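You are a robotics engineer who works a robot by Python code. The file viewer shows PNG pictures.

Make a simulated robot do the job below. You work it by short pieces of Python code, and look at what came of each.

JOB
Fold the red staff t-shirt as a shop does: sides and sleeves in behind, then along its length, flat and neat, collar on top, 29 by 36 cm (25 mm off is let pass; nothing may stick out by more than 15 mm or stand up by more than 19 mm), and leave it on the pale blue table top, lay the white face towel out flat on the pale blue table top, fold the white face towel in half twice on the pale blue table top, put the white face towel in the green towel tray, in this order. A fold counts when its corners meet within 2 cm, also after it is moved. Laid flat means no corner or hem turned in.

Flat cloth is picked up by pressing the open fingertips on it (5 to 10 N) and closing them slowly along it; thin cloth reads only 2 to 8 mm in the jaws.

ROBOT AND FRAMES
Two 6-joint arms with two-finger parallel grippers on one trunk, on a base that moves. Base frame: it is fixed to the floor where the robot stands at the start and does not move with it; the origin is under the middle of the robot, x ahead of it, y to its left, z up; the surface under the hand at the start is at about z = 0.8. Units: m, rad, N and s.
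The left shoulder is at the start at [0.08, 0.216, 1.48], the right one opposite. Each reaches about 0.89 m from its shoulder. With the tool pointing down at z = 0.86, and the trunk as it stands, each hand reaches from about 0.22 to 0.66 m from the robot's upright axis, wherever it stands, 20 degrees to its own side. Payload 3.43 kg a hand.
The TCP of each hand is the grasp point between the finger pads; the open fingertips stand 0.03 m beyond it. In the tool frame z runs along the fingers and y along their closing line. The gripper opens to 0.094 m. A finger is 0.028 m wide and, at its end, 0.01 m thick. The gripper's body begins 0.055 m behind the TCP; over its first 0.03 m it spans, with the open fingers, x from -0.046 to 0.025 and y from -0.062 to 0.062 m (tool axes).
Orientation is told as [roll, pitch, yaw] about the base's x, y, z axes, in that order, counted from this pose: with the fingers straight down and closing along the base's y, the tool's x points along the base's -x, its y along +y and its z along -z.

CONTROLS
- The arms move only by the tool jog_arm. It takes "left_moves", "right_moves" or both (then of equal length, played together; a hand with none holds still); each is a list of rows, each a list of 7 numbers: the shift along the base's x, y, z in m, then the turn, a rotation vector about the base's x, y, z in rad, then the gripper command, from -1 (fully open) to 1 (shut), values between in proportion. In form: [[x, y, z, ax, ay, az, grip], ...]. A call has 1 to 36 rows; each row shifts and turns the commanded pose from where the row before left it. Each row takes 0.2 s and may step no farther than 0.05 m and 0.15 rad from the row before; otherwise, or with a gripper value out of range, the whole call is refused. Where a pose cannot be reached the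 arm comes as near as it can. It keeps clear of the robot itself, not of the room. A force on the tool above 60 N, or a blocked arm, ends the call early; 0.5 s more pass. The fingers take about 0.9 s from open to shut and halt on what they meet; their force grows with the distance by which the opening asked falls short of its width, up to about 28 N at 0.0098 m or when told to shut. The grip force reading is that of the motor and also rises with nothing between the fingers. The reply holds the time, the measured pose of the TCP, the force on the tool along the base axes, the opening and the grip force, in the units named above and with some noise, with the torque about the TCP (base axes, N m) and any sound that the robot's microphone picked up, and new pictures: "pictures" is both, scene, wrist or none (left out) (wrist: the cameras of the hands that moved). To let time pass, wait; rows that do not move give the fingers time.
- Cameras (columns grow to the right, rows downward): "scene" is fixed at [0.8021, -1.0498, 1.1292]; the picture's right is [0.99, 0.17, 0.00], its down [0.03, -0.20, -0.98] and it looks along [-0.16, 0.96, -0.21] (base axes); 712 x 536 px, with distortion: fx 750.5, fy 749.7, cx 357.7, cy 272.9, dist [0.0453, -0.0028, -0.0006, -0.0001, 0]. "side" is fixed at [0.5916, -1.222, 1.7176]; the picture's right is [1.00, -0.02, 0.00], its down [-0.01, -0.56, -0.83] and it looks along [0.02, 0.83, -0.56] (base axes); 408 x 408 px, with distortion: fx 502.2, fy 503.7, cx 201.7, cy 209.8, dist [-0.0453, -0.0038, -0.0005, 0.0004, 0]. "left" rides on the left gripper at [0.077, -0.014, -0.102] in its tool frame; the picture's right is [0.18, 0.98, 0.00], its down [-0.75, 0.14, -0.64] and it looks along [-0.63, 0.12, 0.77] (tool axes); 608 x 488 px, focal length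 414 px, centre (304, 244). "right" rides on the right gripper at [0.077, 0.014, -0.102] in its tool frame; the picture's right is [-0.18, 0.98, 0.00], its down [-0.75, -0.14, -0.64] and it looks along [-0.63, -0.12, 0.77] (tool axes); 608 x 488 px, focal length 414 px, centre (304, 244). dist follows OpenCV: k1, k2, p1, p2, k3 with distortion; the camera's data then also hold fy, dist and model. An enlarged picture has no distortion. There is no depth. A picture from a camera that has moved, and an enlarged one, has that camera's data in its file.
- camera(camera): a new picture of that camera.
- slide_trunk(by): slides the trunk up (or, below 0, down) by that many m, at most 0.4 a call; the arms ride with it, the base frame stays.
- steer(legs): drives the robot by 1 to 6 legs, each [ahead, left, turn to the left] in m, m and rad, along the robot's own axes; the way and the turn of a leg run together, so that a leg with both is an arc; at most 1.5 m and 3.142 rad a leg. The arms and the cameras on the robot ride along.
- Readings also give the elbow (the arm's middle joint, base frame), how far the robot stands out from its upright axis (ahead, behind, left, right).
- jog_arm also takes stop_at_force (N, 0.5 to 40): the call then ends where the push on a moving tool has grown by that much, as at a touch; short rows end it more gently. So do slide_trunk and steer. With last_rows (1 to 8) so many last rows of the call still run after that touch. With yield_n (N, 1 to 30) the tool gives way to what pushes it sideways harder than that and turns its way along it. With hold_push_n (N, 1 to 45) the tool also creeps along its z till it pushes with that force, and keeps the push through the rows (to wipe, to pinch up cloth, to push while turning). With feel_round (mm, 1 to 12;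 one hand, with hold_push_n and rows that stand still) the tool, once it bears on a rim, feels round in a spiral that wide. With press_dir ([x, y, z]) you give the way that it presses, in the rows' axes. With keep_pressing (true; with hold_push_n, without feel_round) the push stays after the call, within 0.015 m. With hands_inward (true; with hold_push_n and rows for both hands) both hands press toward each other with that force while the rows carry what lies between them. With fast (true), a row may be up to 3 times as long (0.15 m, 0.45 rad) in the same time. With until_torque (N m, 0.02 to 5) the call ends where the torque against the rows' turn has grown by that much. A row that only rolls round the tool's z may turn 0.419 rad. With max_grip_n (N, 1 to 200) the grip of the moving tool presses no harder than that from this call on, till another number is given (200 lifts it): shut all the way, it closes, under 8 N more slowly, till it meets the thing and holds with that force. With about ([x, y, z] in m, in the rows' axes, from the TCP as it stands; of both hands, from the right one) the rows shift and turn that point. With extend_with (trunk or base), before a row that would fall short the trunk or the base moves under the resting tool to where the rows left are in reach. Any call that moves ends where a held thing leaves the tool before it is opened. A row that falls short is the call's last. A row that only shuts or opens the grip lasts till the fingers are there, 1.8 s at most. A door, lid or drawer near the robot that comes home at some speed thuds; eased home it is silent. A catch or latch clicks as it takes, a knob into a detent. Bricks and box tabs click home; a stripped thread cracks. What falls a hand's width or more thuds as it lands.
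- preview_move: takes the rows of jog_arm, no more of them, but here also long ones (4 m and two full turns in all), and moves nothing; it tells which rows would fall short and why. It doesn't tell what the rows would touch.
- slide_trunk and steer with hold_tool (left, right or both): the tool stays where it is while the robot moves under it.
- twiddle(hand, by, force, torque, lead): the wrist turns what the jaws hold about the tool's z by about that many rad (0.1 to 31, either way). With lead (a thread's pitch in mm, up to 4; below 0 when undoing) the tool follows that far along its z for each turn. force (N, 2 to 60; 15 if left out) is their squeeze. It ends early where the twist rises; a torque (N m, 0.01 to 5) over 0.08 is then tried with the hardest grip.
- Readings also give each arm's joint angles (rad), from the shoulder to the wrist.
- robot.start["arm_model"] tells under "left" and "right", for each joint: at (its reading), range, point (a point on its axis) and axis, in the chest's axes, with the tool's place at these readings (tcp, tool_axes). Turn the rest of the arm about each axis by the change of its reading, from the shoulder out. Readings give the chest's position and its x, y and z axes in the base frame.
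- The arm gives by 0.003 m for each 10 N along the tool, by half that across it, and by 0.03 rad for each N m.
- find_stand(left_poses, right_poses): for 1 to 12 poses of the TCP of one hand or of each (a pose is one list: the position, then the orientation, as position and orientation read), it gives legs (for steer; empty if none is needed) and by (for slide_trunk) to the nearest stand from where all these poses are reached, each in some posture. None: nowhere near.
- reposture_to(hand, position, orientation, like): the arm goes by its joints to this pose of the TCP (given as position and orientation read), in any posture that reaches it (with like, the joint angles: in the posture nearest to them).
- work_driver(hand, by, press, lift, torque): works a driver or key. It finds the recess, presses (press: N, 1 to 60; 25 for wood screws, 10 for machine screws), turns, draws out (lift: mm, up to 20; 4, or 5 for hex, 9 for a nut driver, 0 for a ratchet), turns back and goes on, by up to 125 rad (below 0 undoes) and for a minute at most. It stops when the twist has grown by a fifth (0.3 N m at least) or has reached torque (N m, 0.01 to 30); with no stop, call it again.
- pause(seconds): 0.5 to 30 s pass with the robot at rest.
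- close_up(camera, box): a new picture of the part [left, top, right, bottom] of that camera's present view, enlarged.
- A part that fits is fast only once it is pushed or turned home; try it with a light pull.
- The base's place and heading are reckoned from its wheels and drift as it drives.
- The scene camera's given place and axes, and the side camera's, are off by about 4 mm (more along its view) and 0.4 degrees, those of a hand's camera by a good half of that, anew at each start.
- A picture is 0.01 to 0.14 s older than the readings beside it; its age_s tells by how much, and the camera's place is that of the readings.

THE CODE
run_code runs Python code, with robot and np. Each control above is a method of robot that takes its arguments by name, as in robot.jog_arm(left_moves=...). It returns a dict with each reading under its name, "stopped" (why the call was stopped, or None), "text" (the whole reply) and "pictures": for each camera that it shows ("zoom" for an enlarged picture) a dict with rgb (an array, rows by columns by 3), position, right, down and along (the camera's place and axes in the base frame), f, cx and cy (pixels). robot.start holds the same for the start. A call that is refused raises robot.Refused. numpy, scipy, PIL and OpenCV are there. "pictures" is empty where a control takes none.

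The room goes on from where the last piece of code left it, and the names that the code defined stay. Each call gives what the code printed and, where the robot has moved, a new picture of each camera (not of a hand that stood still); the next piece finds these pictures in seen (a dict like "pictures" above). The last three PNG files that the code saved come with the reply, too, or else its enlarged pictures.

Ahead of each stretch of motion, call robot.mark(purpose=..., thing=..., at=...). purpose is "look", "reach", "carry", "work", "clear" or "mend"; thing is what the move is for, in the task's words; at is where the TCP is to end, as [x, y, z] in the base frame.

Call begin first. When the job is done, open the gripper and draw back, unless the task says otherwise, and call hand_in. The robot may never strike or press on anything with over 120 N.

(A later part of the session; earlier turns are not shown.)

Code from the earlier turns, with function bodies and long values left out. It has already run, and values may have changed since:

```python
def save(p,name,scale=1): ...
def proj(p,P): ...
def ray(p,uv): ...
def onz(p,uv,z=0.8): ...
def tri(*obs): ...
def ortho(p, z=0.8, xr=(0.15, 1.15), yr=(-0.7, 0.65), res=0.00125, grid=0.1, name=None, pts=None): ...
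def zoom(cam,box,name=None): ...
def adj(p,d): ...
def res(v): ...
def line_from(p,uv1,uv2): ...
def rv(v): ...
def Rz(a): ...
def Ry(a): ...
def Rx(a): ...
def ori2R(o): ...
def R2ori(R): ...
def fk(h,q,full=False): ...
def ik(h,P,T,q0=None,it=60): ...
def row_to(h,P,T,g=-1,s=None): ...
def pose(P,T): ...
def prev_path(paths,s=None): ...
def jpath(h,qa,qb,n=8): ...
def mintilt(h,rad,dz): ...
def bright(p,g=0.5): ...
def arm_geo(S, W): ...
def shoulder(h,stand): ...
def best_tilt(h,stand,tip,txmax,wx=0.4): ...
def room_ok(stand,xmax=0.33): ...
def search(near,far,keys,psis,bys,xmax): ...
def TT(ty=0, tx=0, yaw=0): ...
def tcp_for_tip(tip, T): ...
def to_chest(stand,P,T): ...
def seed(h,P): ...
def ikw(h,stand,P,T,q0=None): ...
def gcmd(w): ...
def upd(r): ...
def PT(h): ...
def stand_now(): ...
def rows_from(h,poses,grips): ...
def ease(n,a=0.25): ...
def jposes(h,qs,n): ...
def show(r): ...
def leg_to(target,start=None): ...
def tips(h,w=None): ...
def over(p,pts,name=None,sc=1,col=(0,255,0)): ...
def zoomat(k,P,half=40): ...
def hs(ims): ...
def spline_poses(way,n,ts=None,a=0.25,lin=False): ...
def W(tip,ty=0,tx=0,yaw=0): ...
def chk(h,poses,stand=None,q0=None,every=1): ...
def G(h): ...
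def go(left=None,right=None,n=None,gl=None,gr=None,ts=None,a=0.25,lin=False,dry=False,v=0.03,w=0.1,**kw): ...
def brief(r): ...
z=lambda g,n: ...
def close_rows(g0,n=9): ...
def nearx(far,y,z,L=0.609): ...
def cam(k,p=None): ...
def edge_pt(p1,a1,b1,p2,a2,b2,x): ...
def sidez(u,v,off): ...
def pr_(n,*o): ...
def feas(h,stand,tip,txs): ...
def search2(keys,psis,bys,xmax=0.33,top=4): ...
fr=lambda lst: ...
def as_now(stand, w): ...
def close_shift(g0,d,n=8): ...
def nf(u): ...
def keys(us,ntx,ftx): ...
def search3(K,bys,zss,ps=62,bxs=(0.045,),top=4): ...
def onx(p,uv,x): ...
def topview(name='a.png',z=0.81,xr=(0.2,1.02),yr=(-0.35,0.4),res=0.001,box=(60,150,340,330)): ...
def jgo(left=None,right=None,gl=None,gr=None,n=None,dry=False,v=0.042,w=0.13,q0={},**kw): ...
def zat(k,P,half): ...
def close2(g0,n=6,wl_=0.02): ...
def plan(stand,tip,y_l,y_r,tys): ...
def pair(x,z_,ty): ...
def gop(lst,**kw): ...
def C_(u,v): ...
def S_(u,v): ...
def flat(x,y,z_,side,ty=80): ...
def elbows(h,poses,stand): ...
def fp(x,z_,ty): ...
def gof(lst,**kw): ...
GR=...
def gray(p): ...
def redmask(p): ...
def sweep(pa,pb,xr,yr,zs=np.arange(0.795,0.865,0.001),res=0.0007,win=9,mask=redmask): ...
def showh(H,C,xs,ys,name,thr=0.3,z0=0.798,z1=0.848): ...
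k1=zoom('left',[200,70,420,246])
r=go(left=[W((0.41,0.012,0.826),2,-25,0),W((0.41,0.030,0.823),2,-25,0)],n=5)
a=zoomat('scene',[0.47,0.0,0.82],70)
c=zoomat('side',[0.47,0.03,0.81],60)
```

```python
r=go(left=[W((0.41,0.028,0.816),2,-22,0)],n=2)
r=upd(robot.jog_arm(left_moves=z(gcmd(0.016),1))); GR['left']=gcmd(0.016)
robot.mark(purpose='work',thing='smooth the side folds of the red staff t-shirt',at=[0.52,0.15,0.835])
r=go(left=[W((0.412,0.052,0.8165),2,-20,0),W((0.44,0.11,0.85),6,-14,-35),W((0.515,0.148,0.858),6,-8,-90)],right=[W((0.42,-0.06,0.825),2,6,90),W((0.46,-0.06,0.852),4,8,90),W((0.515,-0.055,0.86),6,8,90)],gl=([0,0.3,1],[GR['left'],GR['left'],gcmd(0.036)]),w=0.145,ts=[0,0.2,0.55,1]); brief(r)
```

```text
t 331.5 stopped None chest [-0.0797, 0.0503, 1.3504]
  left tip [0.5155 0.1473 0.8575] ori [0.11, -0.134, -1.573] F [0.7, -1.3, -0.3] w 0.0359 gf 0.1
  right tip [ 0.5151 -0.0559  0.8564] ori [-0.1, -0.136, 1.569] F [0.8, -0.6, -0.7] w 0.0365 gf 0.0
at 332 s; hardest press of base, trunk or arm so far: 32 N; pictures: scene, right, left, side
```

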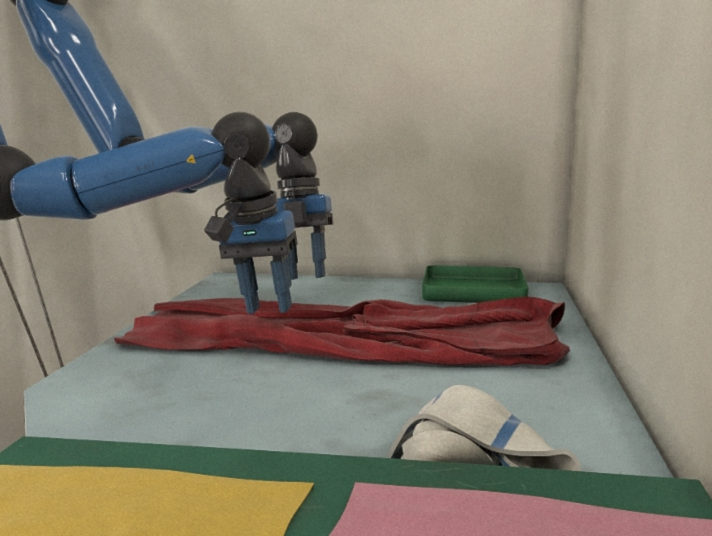

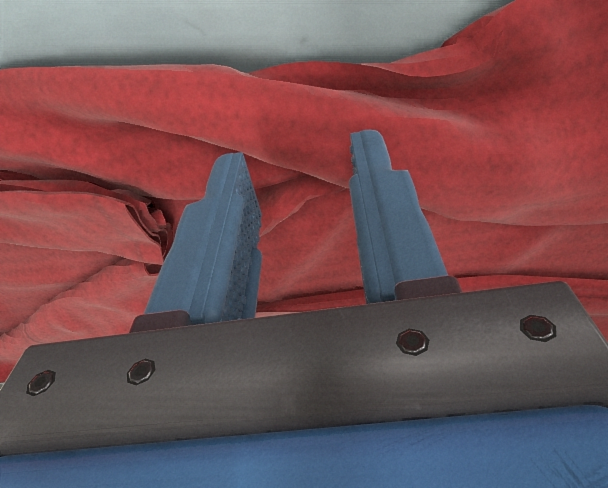

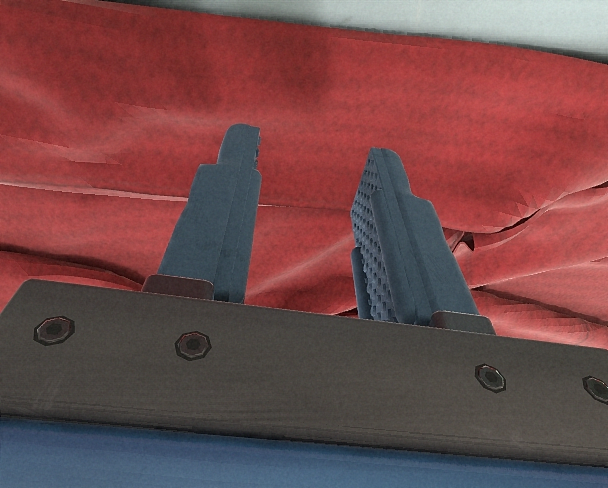

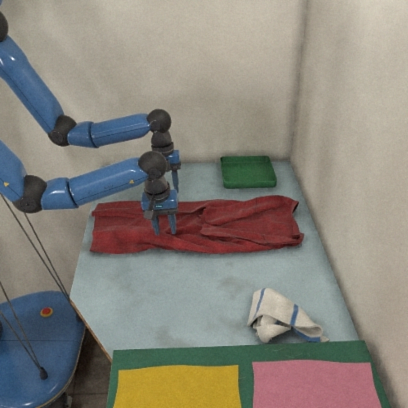

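```python
pl=seen['left']; pr=seen['right']
save(hs([ortho(pl,z=0.81,xr=(0.36,0.68),yr=(0.0,0.22),res=0.0005,grid=0.02),ortho(pr,z=0.81,xr=(0.36,0.68),yr=(-0.13,0.09),res=0.0005,grid=0.02)]),'z3.png')
a=zoomat('scene',[0.47,0.0,0.82],70); c=zoomat('side',[0.47,0.03,0.81],60)
save(hs([bright(a,0.7),bright(c,0.7)]),'z2.png')
```

```text
at 332 s; hardest press of base, trunk or arm so far: 32 N; pictures: z3.png, z2.png
```

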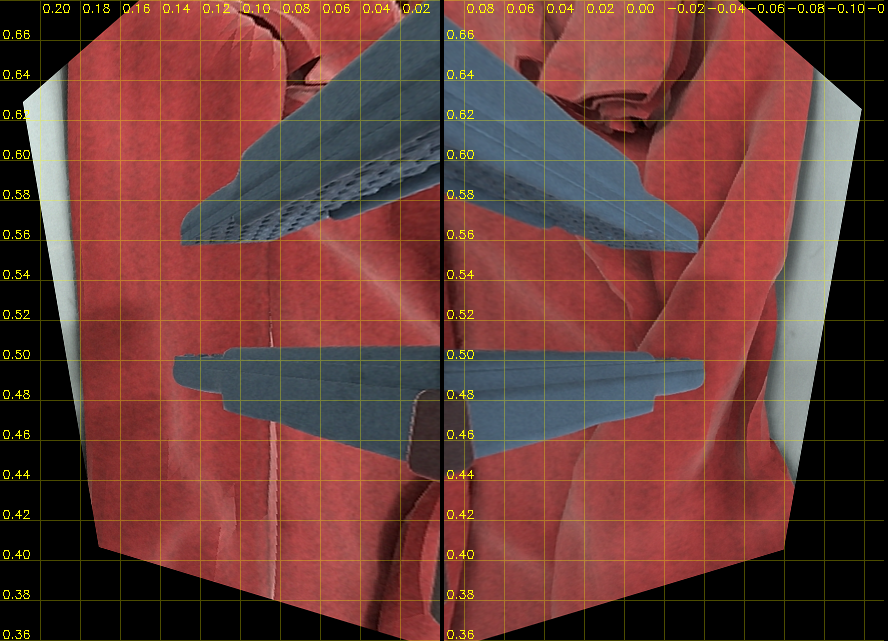

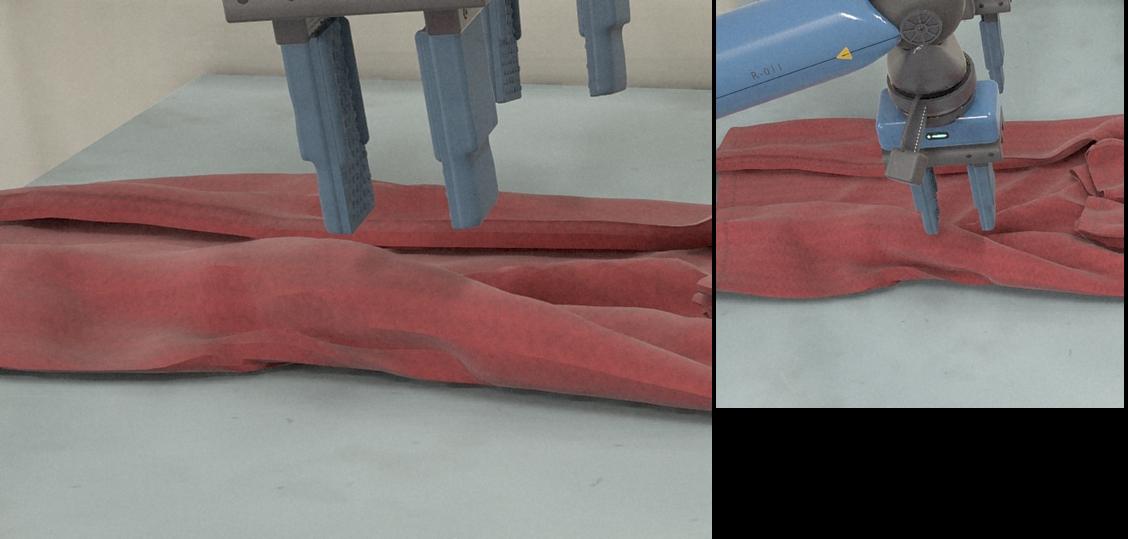

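```python
r=go(left=[W((0.517,0.160,0.82),1,-3,-90),W((0.517,0.162,0.8065),0,-2,-90)],right=[W((0.512,-0.035,0.85),2,8,90),W((0.512,-0.026,0.838),0,8,90)],n=6)
g=GR['left']
r=upd(robot.jog_arm(left_moves=z(g,3),hold_push_n=6,press_dir=[0,0,-1],keep_pressing=True)); brief(r)
r=go(right=[W((0.512,-0.032,0.822),0,8,90),W((0.512,-0.055,0.817),0,8,90),W((0.512,-0.078,0.813),0,8,90)],n=10); brief(r)
a=zoomat('scene',[0.47,0.0,0.82],70); c=zoomat('side',[0.47,0.03,0.81],60)
save(hs([bright(a,0.7),bright(c,0.7)]),'z2.png')
```

```text
t 334.1 stopped None chest [-0.0798, 0.0503, 1.3505]
  left tip [0.5171 0.1625 0.8043] ori [0.0, -0.035, -1.573] F [0.8, 0.5, 2.7] w 0.0359 gf 0.1
  right tip [ 0.5117 -0.0255  0.8383] ori [-0.003, -0.143, 1.571] F [1.4, 1.4, -0.5] w 0.0365 gf 0.1
t 336.3 stopped None chest [-0.0804, 0.0503, 1.3505]
  left tip [0.5172 0.1625 0.8035] ori [0.002, -0.035, -1.573] F [0.0, 0.8, 5.9] w 0.0359 gf 0.1
  right tip [ 0.5114 -0.078   0.8129] ori [0.002, -0.138, 1.571] F [2.1, 3.2, -0.5] w 0.0365 gf 0.1
at 336 s; hardest press of base, trunk or arm so far: 32 N; pictures: scene, right, left, side, z2.png
```

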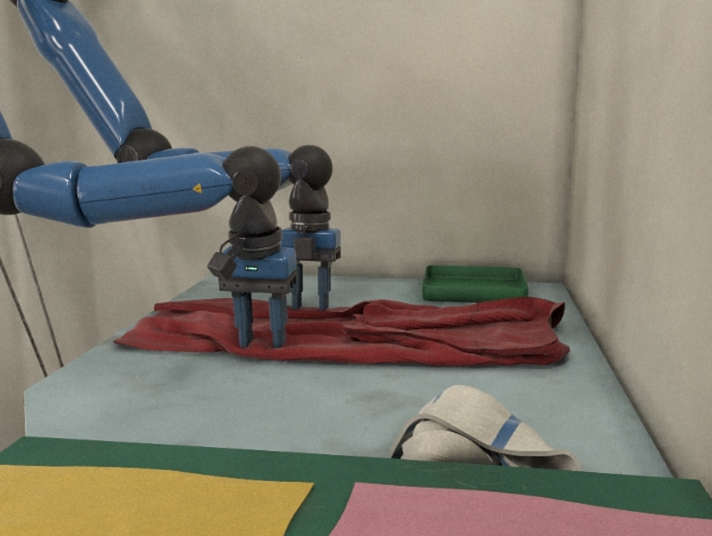

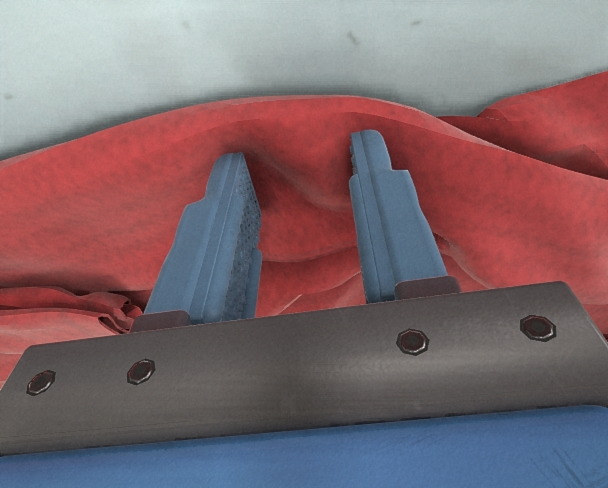

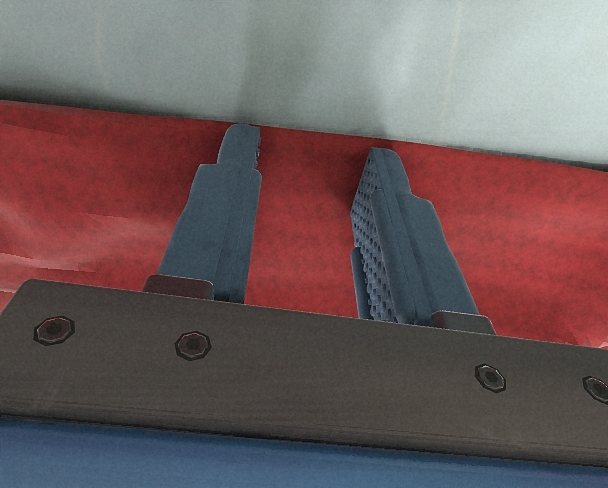

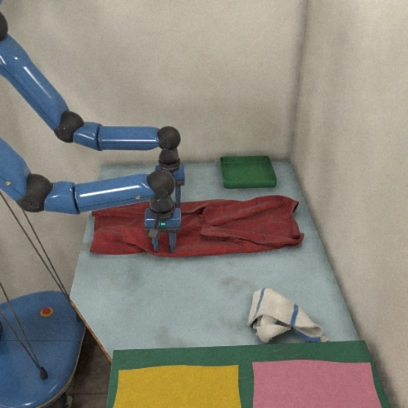

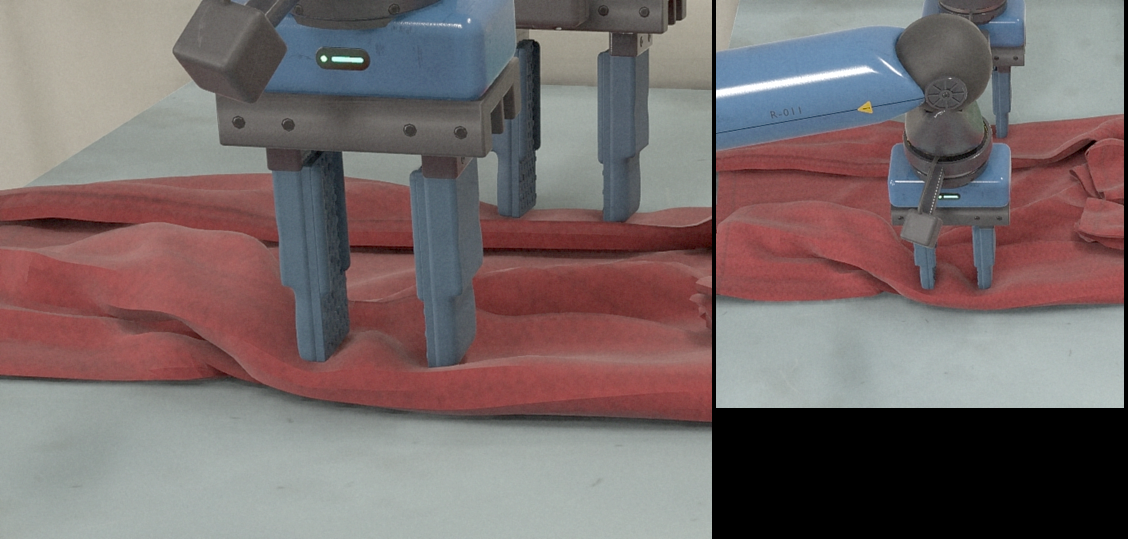

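```python
robot.mark(purpose='mend',thing='right side flap of the red staff t-shirt',at=[0.51,0.0,0.85])
r=go(left=[W((0.517,0.155,0.83),2,-6,-85),W((0.505,0.10,0.868),4,-20,-45),W((0.49,0.03,0.875),6,-30,0)],right=[W((0.512,-0.082,0.835),0,10,90),W((0.515,-0.10,0.865),2,14,90),W((0.515,-0.105,0.87),2,16,90)],gl=gcmd(0.04),w=0.145,ts=[0,0.2,0.6,1]); brief(r)
a=zoomat('scene',[0.47,0.0,0.82],70); c=zoomat('side',[0.47,0.03,0.81],60)
save(hs([bright(a,0.7),bright(c,0.7)]),'z2.png')
```

```text
t 340.5 stopped None chest [-0.0797, 0.0502, 1.3504]
  left tip [0.4894 0.0298 0.8726] ori [-0.529, -0.093, 0.056] F [2.3, 0.0, 1.2] w 0.04 gf 0.1
  right tip [ 0.5155 -0.1048  0.8691] ori [-0.033, -0.274, 1.567] F [1.8, 1.7, -3.2] w 0.0365 gf 0.0
at 341 s; hardest press of base, trunk or arm so far: 32 N; pictures: scene, right, left, side, z2.png
```

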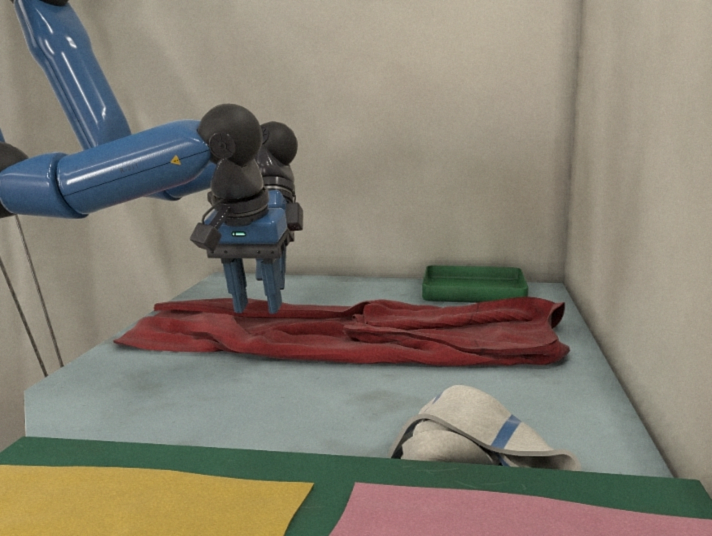

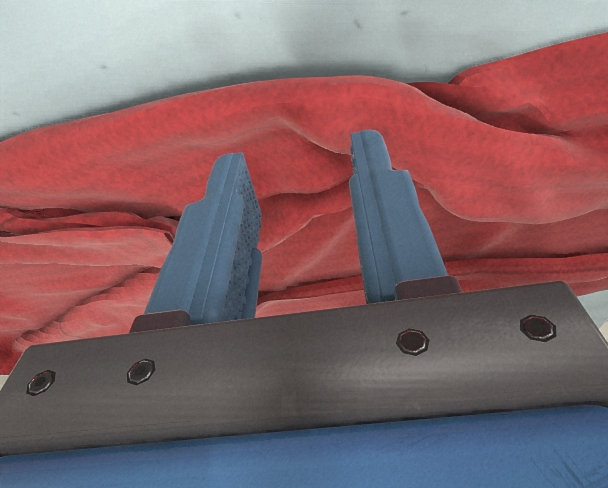

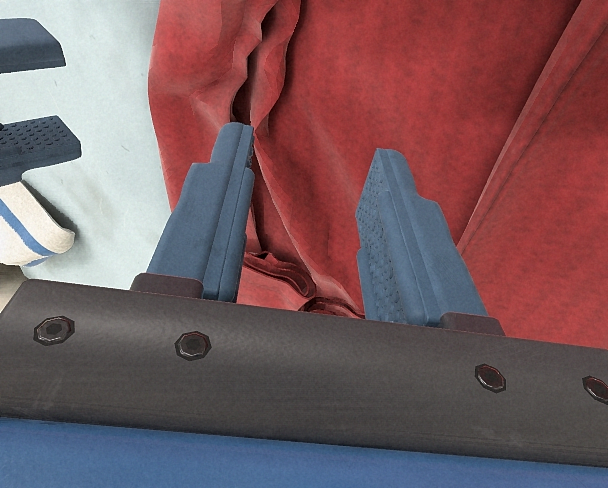

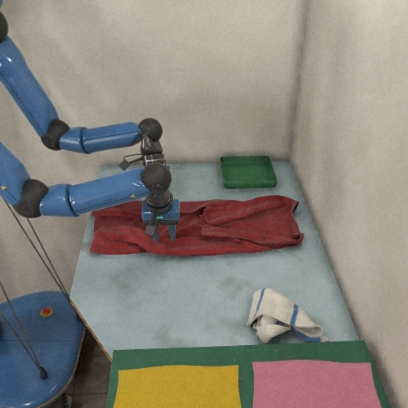

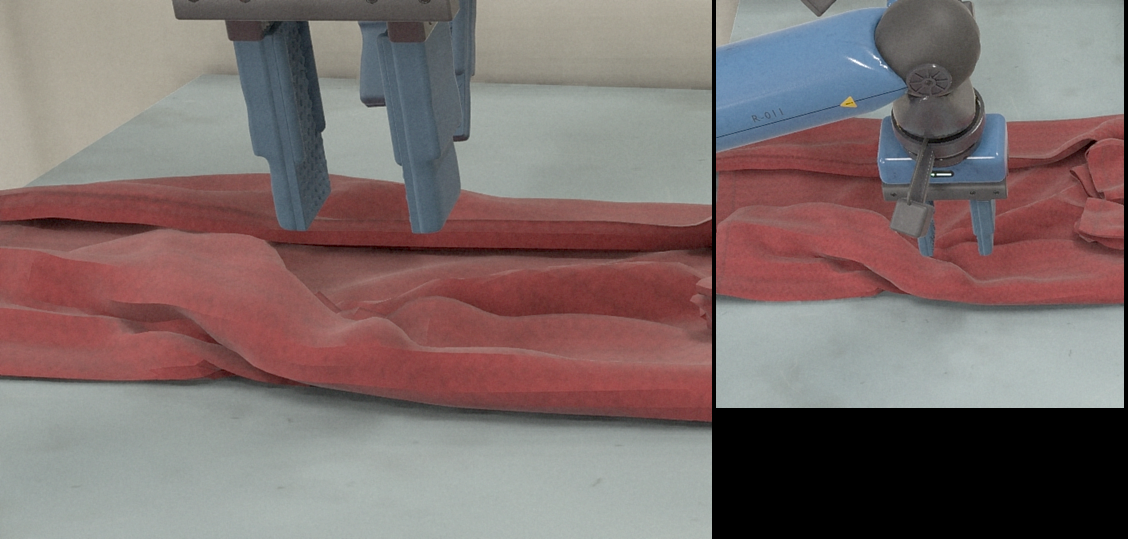

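```python
robot.mark(purpose='mend',thing='hem half of the red staff t-shirt',at=[0.305,0.145,0.835])
r=go(left=[W((0.41,0.10,0.882),14,-16,-45),W((0.31,0.145,0.862),14,-3,-90)],right=[W((0.41,-0.08,0.872),12,10,90),W((0.31,-0.05,0.862),14,3,90)],gl=gcmd(0.044),gr=gcmd(0.044),w=0.145); brief(r)
pl=seen['left']; pr=seen['right']
```

```text
t 344.2 stopped None chest [-0.0801, 0.0504, 1.3504]
  left tip [0.3102 0.1453 0.8623] ori [0.248, -0.054, -1.571] F [1.2, -0.8, 0.2] w 0.044 gf 0.0
  right tip [ 0.3101 -0.0498  0.8626] ori [-0.251, -0.056, 1.58] F [2.8, -0.3, 0.1] w 0.0443 gf 0.1
at 344 s; hardest press of base, trunk or arm so far: 32 N; pictures: scene, right, left, side
```

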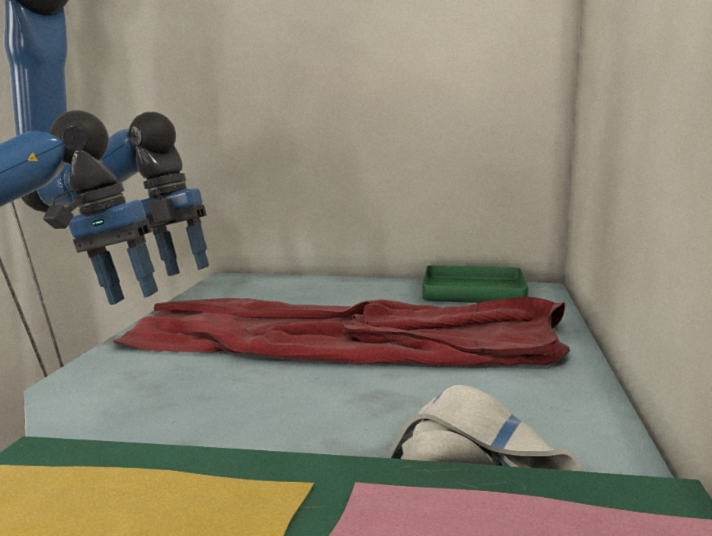

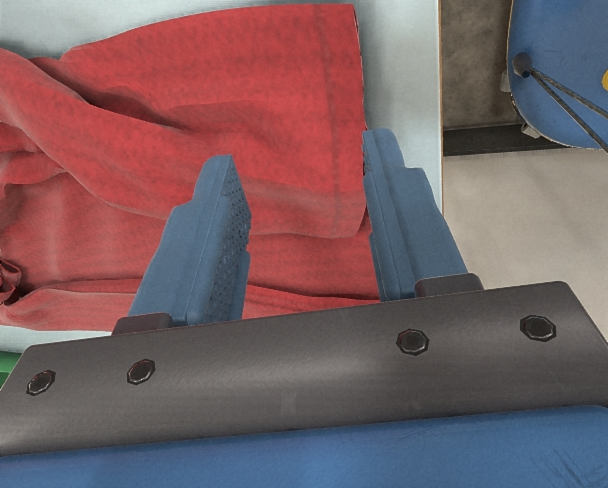

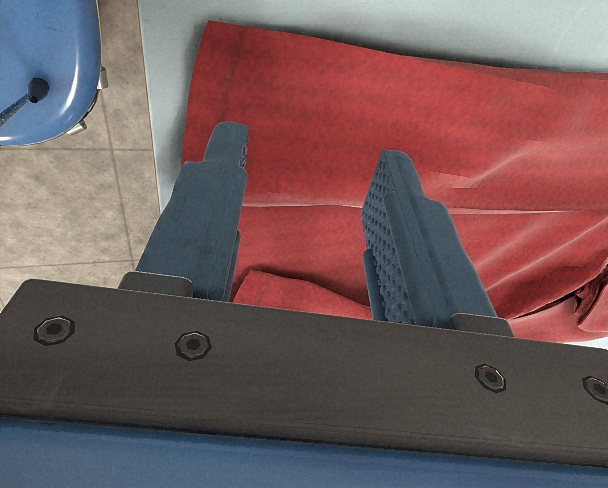

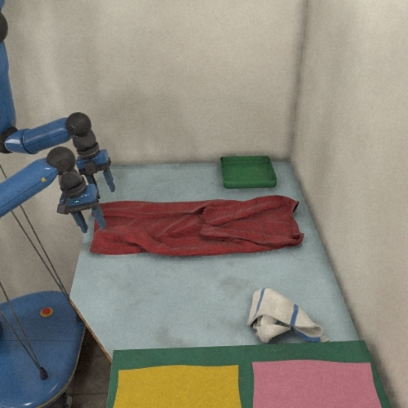

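```python
save(hs([ortho(pl,z=0.808,xr=(0.23,0.50),yr=(-0.02,0.22),res=0.0005,grid=0.02),ortho(pr,z=0.808,xr=(0.23,0.50),yr=(-0.13,0.11),res=0.0005,grid=0.02)]),'z3.png')
print('L fold corner',onz(pl,(208,20),0.807).round(4),'R fold corner',onz(pr,(354,4),0.807).round(4))
print('R flap corner',tri((pl,(250,270)),(pr,(360,232))))
print('table edge',onz(pl,(140,0),0.798).round(3),onz(pl,(160,230),0.798).round(3),onz(pr,(441,0),0.798).round(3),onz(pr,(443,220),0.798).round(3))
a=zoomat('scene',[0.33,0.0,0.82],45); c=zoomat('side',[0.36,0.03,0.81],45)
save(hs([bright(a,0.7),bright(c,0.7)]),'z2.png')
```

```text
L fold corner [ 0.4823 -0.0731  0.807 ] R fold corner [ 0.4893 -0.1286  0.807 ]
R flap corner (array([0.52199401, 0.00124785, 0.86010039]), [79.2551711330992, 61.46706272977121])
table edge [ 0.492 -0.132  0.798] [ 0.684 -0.132  0.798] [ 0.453 -0.119  0.798] [0.439 0.038 0.798]
at 344 s; hardest press of base, trunk or arm so far: 32 N; pictures: z3.png, z2.png
```

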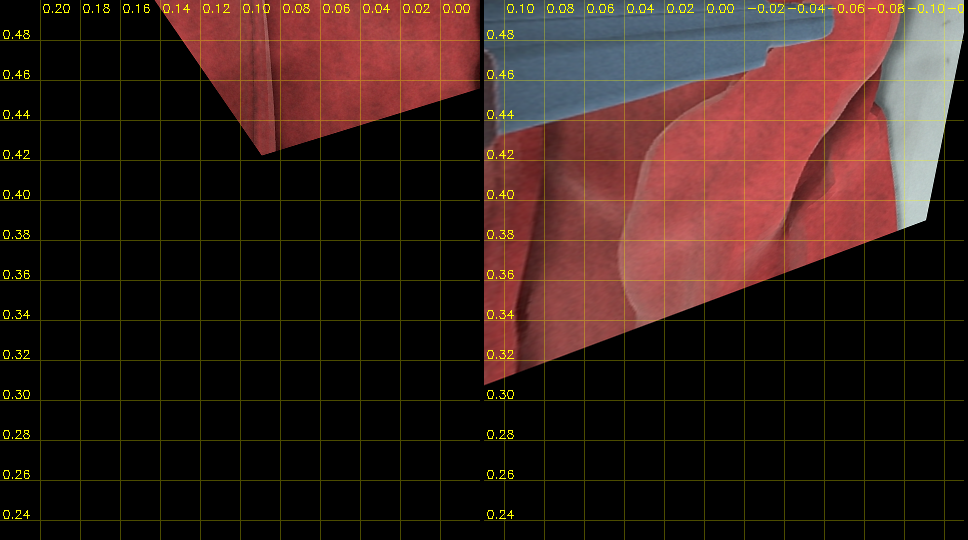

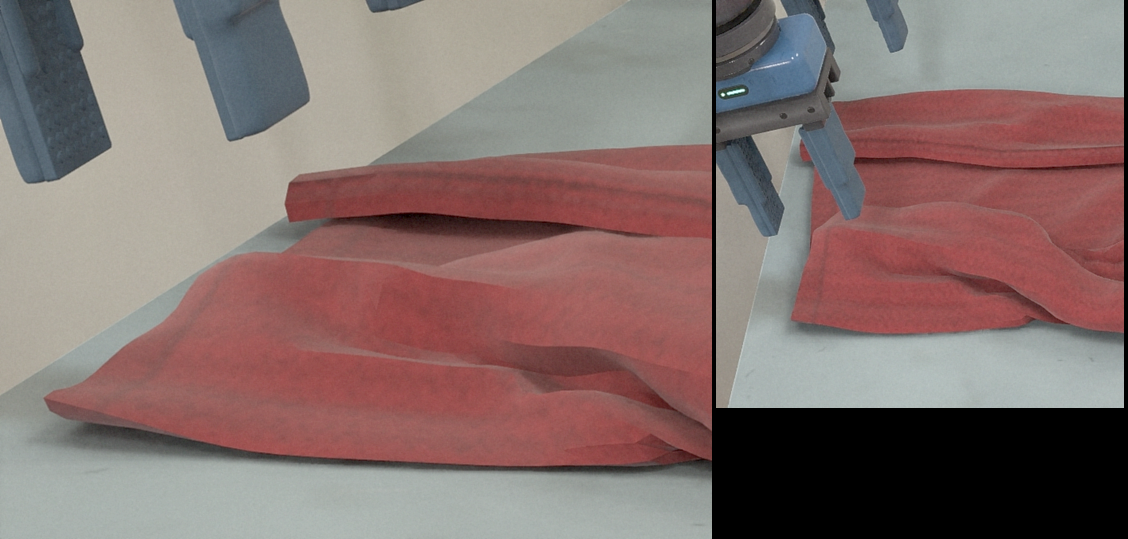

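```python
def wr(h): return robot.camera(camera=h)['pictures'][h]
pl=wr('left'); pr=wr('right')
save(hs([ortho(pl,z=0.808,xr=(0.23,0.50),yr=(-0.02,0.22),res=0.0005,grid=0.02),ortho(pr,z=0.808,xr=(0.23,0.50),yr=(-0.13,0.11),res=0.0005,grid=0.02)]),'z3.png')
print('L fold corner',onz(pl,(208,20),0.807).round(4),'R fold corner',onz(pr,(354,4),0.807).round(4))
print('R flap corner',tri((pl,(250,270)),(pr,(360,232))))
print('table edge',onz(pl,(140,0),0.798).round(3),onz(pl,(160,230),0.798).round(3),onz(pr,(441,0),0.798).round(3),onz(pr,(443,220),0.798).round(3))
```

```text
L fold corner [0.2791 0.1761 0.807 ] R fold corner [ 0.2961 -0.0891  0.807 ]
R flap corner (array([0.30869651, 0.03158254, 0.8062136 ]), [4.346754157588383, 4.6840172843723815])
table edge [0.255 0.177 0.798] [0.258 0.059 0.798] [ 0.264 -0.084  0.798] [0.26  0.028 0.798]
at 344 s; hardest press of base, trunk or arm so far: 32 N; pictures: z3.png
```

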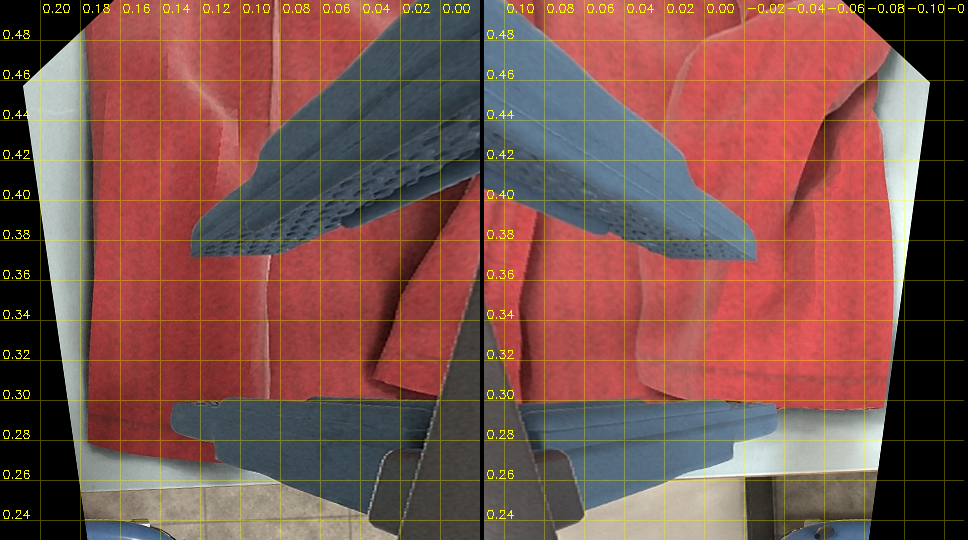

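```python
r=go(left=[W((0.311,0.134,0.83),7,0,-90),W((0.311,0.134,0.8085),0.5,0,-90)],right=[W((0.326,-0.048,0.83),7,0,90),W((0.328,-0.048,0.8085),0.5,0,90)],n=6); brief(r)
g=GR['left']
rows=z(g,4)+close2(g,n=4)
r=upd(robot.jog_arm(left_moves=rows,right_moves=rows,hold_push_n=7,press_dir=[0,0,-1])); GR['left']=GR['right']=1.0; brief(r)
save(hs([bright(zoom('left',[180,40,440,250]),0.7),bright(zoom('right',[170,40,430,250]),0.7)]),'z2.png')
```

```text
t 345.9 stopped None chest [-0.0803, 0.0503, 1.3505]
  left tip [0.3113 0.1342 0.8085] ori [0.004, 0.004, -1.569] F [2.9, -0.4, 0.6] w 0.044 gf 0.0
  right tip [ 0.3284 -0.0487  0.8087] ori [-0.002, 0.002, 1.567] F [1.6, -0.2, -0.5] w 0.0443 gf 0.1
t 349.7 stopped None chest [-0.0814, 0.0505, 1.3506]
  left tip [0.3108 0.1334 0.8044] ori [0.01, 0.003, -1.569] F [2.1, 1.7, 6.7] w 0.0041 gf 28.1
  right tip [ 0.3286 -0.0476  0.8044] ori [-0.012, 0.0, 1.566] F [-0.1, 0.2, 8.4] w 0.0041 gf 27.4
at 350 s; hardest press of base, trunk or arm so far: 32 N; pictures: scene, right, left, side, z2.png
```

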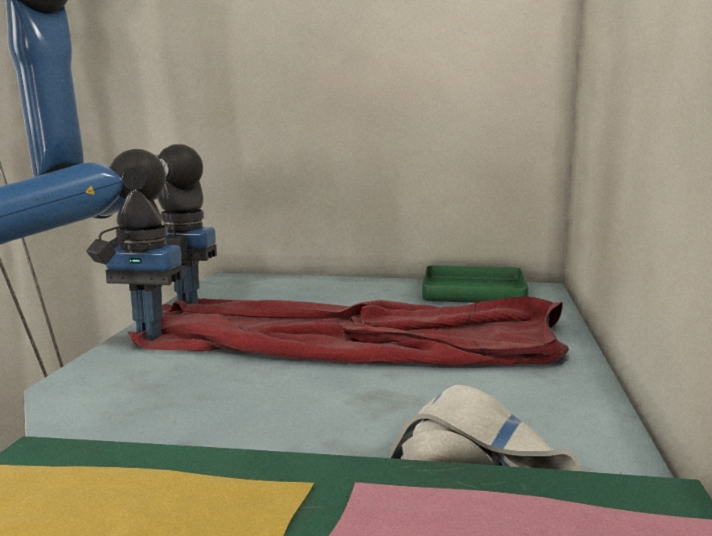

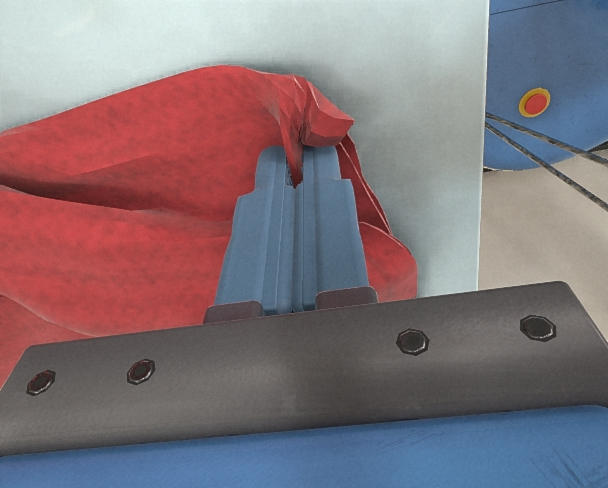

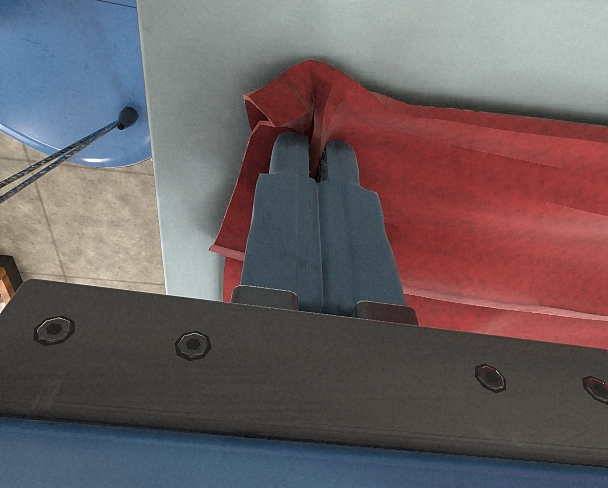

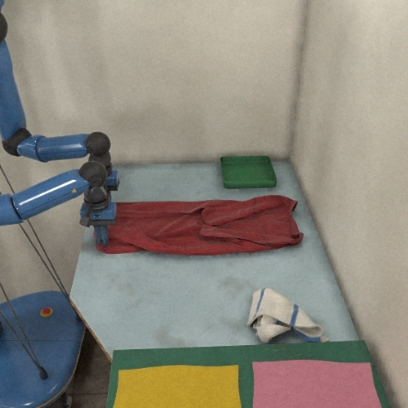

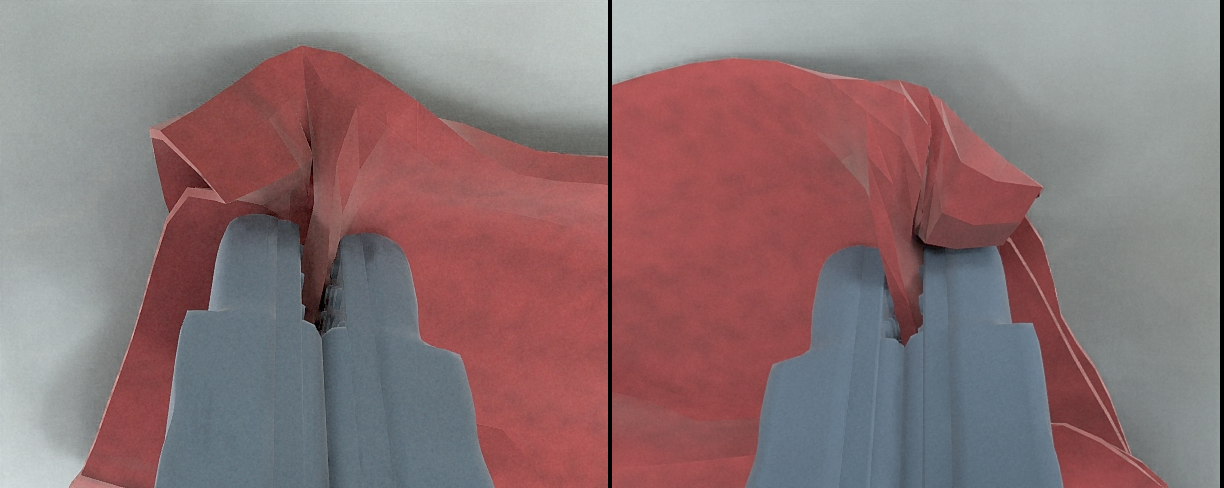

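```python
def hp(x,z_,ty,dl=-0.012,yl_=0.136,yr_=-0.05): return W((x+dl,yl_,z_),ty,0,-90),W((x,yr_,z_),ty,0,90)
def go2(lst,**kw): return go(left=[a for a,b in lst],right=[b for a,b in lst],**kw)
r=go2([hp(0.338,0.85,14),hp(0.43,0.985,36),hp(0.56,1.135,42)],ts=[0,0.2,0.6,1],v=0.04,w=0.13); brief(r)
a=zoomat('scene',[0.6,0.04,0.96],150); c=zoomat('side',[0.6,0.04,0.95],95)
save(hs([bright(a,0.7),bright(c,0.7)]),'z2.png')
```

```text
t 353.7 stopped None chest [-0.0793, 0.0503, 1.3504]
  left tip [0.5483 0.1368 1.1318] ori [0.731, 0.004, -1.573] F [-0.9, -1.6, -1.9] w 0.0038 gf 28.3
  right tip [ 0.5595 -0.0507  1.1307] ori [-0.723, 0.003, 1.572] F [-1.9, -1.3, -5.1] w 0.0038 gf 27.8
at 354 s; hardest press of base, trunk or arm so far: 32 N; pictures: scene, right, left, side, z2.png
```

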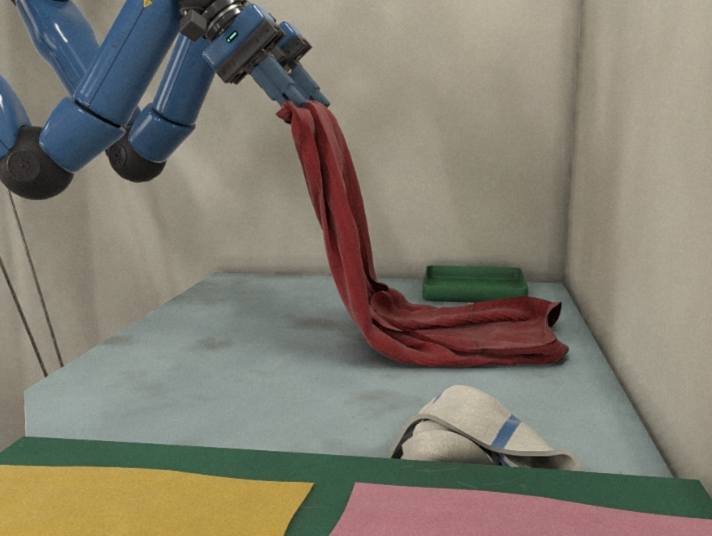

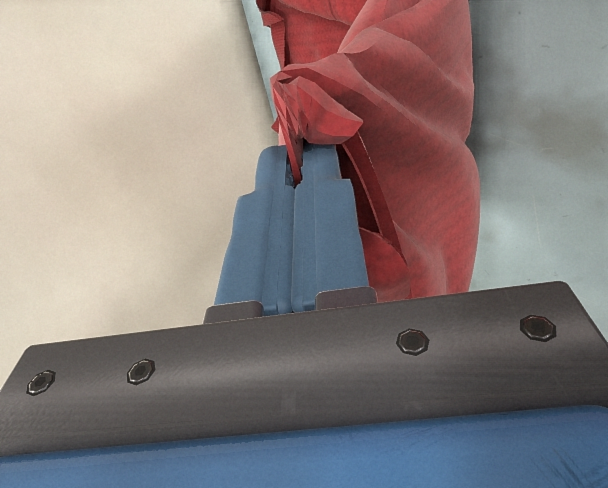

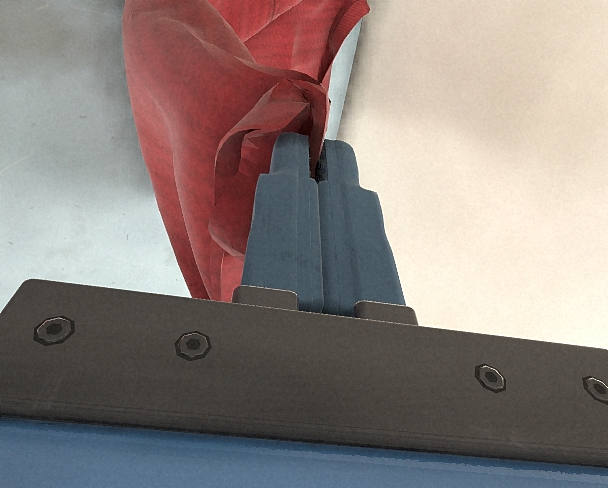

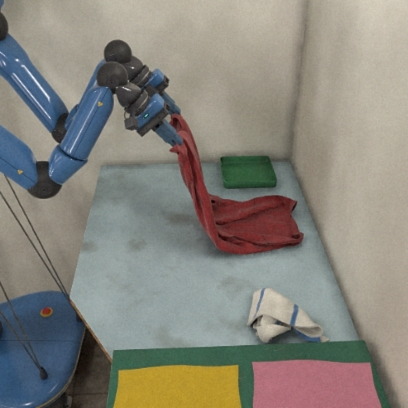

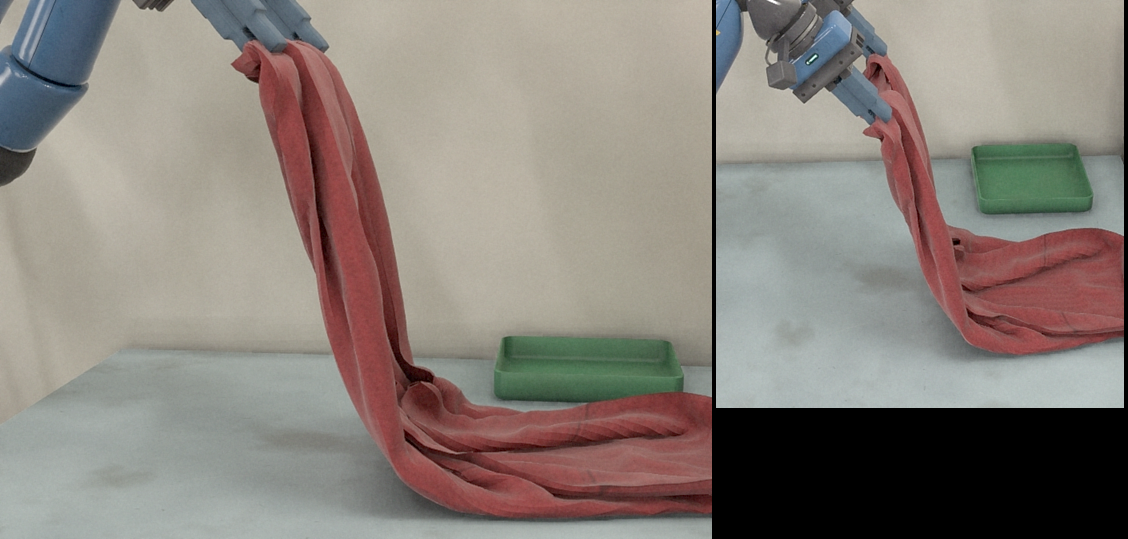

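```python
Lr=[[0,0.003,0,0,0,0,1.0]]*2+z(1.0,2); Rr=[[0,-0.003,0,0,0,0,1.0]]*2+z(1.0,2)
r=upd(robot.jog_arm(left_moves=Lr,right_moves=Rr)); brief(r)
sh=[[0.025,0,0.0,0,0,0,1.0],[-0.045,0,0.015,0,0,0,1.0],[0.045,0,-0.015,0,0,0,1.0],[-0.045,0,0.015,0,0,0,1.0],[0.045,0,-0.015,0,0,0,1.0],[-0.025,0,0.0,0,0,0,1.0]]
r=upd(robot.jog_arm(left_moves=sh,right_moves=sh,fast=True)); brief(r)
a=zoomat('scene',[0.6,0.04,0.96],150); c=zoomat('side',[0.6,0.04,0.95],75)
save(hs([bright(a,0.7),bright(c,0.7)]),'z2.png')
```

```text
t 355.2 stopped None chest [-0.0795, 0.0503, 1.3504]
  left tip [0.5485 0.1425 1.1317] ori [0.731, 0.004, -1.573] F [0.6, -3.3, -2.5] w 0.0038 gf 28.1
  right tip [ 0.5596 -0.0563  1.1305] ori [-0.724, 0.002, 1.572] F [0.1, 3.3, -1.6] w 0.0038 gf 28.0
t 357.1 stopped None chest [-0.0809, 0.0503, 1.3505]
  left tip [0.5475 0.1427 1.1319] ori [0.73, 0.002, -1.574] F [0.7, -3.6, -1.7] w 0.0038 gf 28.0
  right tip [ 0.5587 -0.0567  1.1312] ori [-0.726, 0.003, 1.573] F [0.8, 1.5, -4.3] w 0.0038 gf 27.9
at 358 s; hardest press of base, trunk or arm so far: 32 N; pictures: scene, right, left, side, z2.png
```

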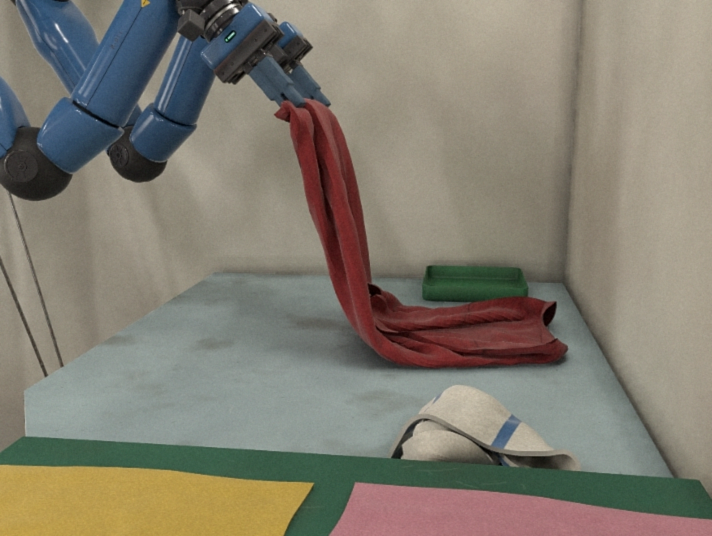

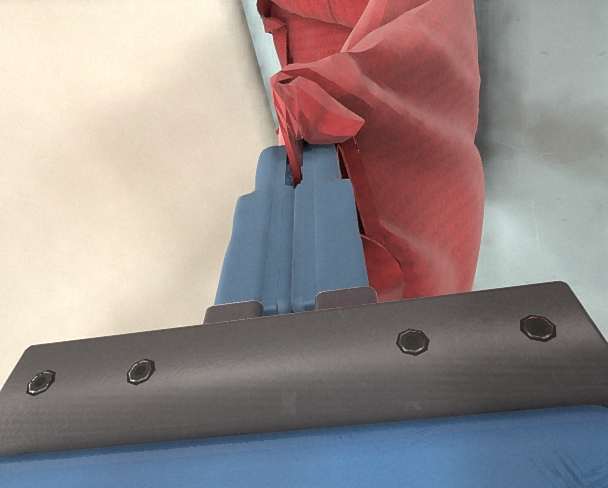

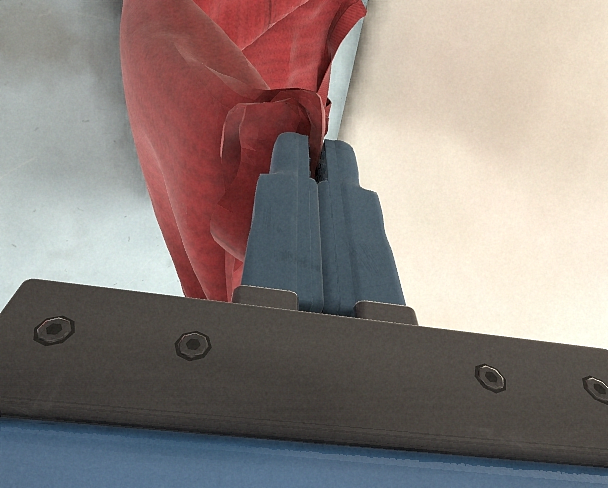

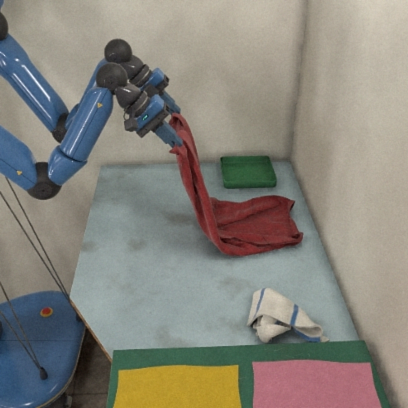

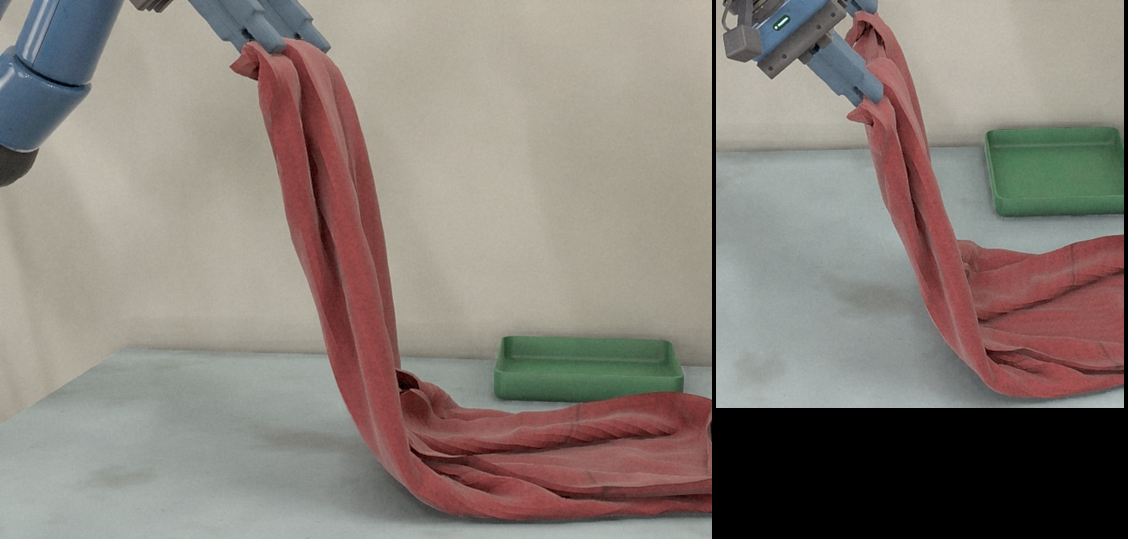

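```python
kw=dict(yl_=0.139,yr_=-0.053,dl=-0.006)
r=go2([hp(0.46,1.03,38,**kw),hp(0.365,0.905,26,**kw),hp(0.322,0.835,13,**kw),hp(0.314,0.814,6,**kw)],ts=[0,0.28,0.58,0.84,1],v=0.035,w=0.12); brief(r)
a=zoomat('scene',[0.47,0.0,0.82],80); c=zoomat('side',[0.47,0.03,0.81],60)
save(hs([bright(a,0.7),bright(c,0.7)]),'z2.png'); topview('a.png');
```

```text
t 362.9 stopped None chest [-0.0798, 0.0503, 1.3505]
  left tip [0.3084 0.1394 0.8138] ori [0.101, 0.0, -1.567] F [1.6, -0.8, 1.6] w 0.0038 gf 28.3
  right tip [ 0.3146 -0.0533  0.8136] ori [-0.105, 0.004, 1.569] F [2.8, 0.9, 1.6] w 0.0038 gf 28.5
at 364 s; hardest press of base, trunk or arm so far: 32 N; pictures: scene, right, left, side, z2.png, a.png
```

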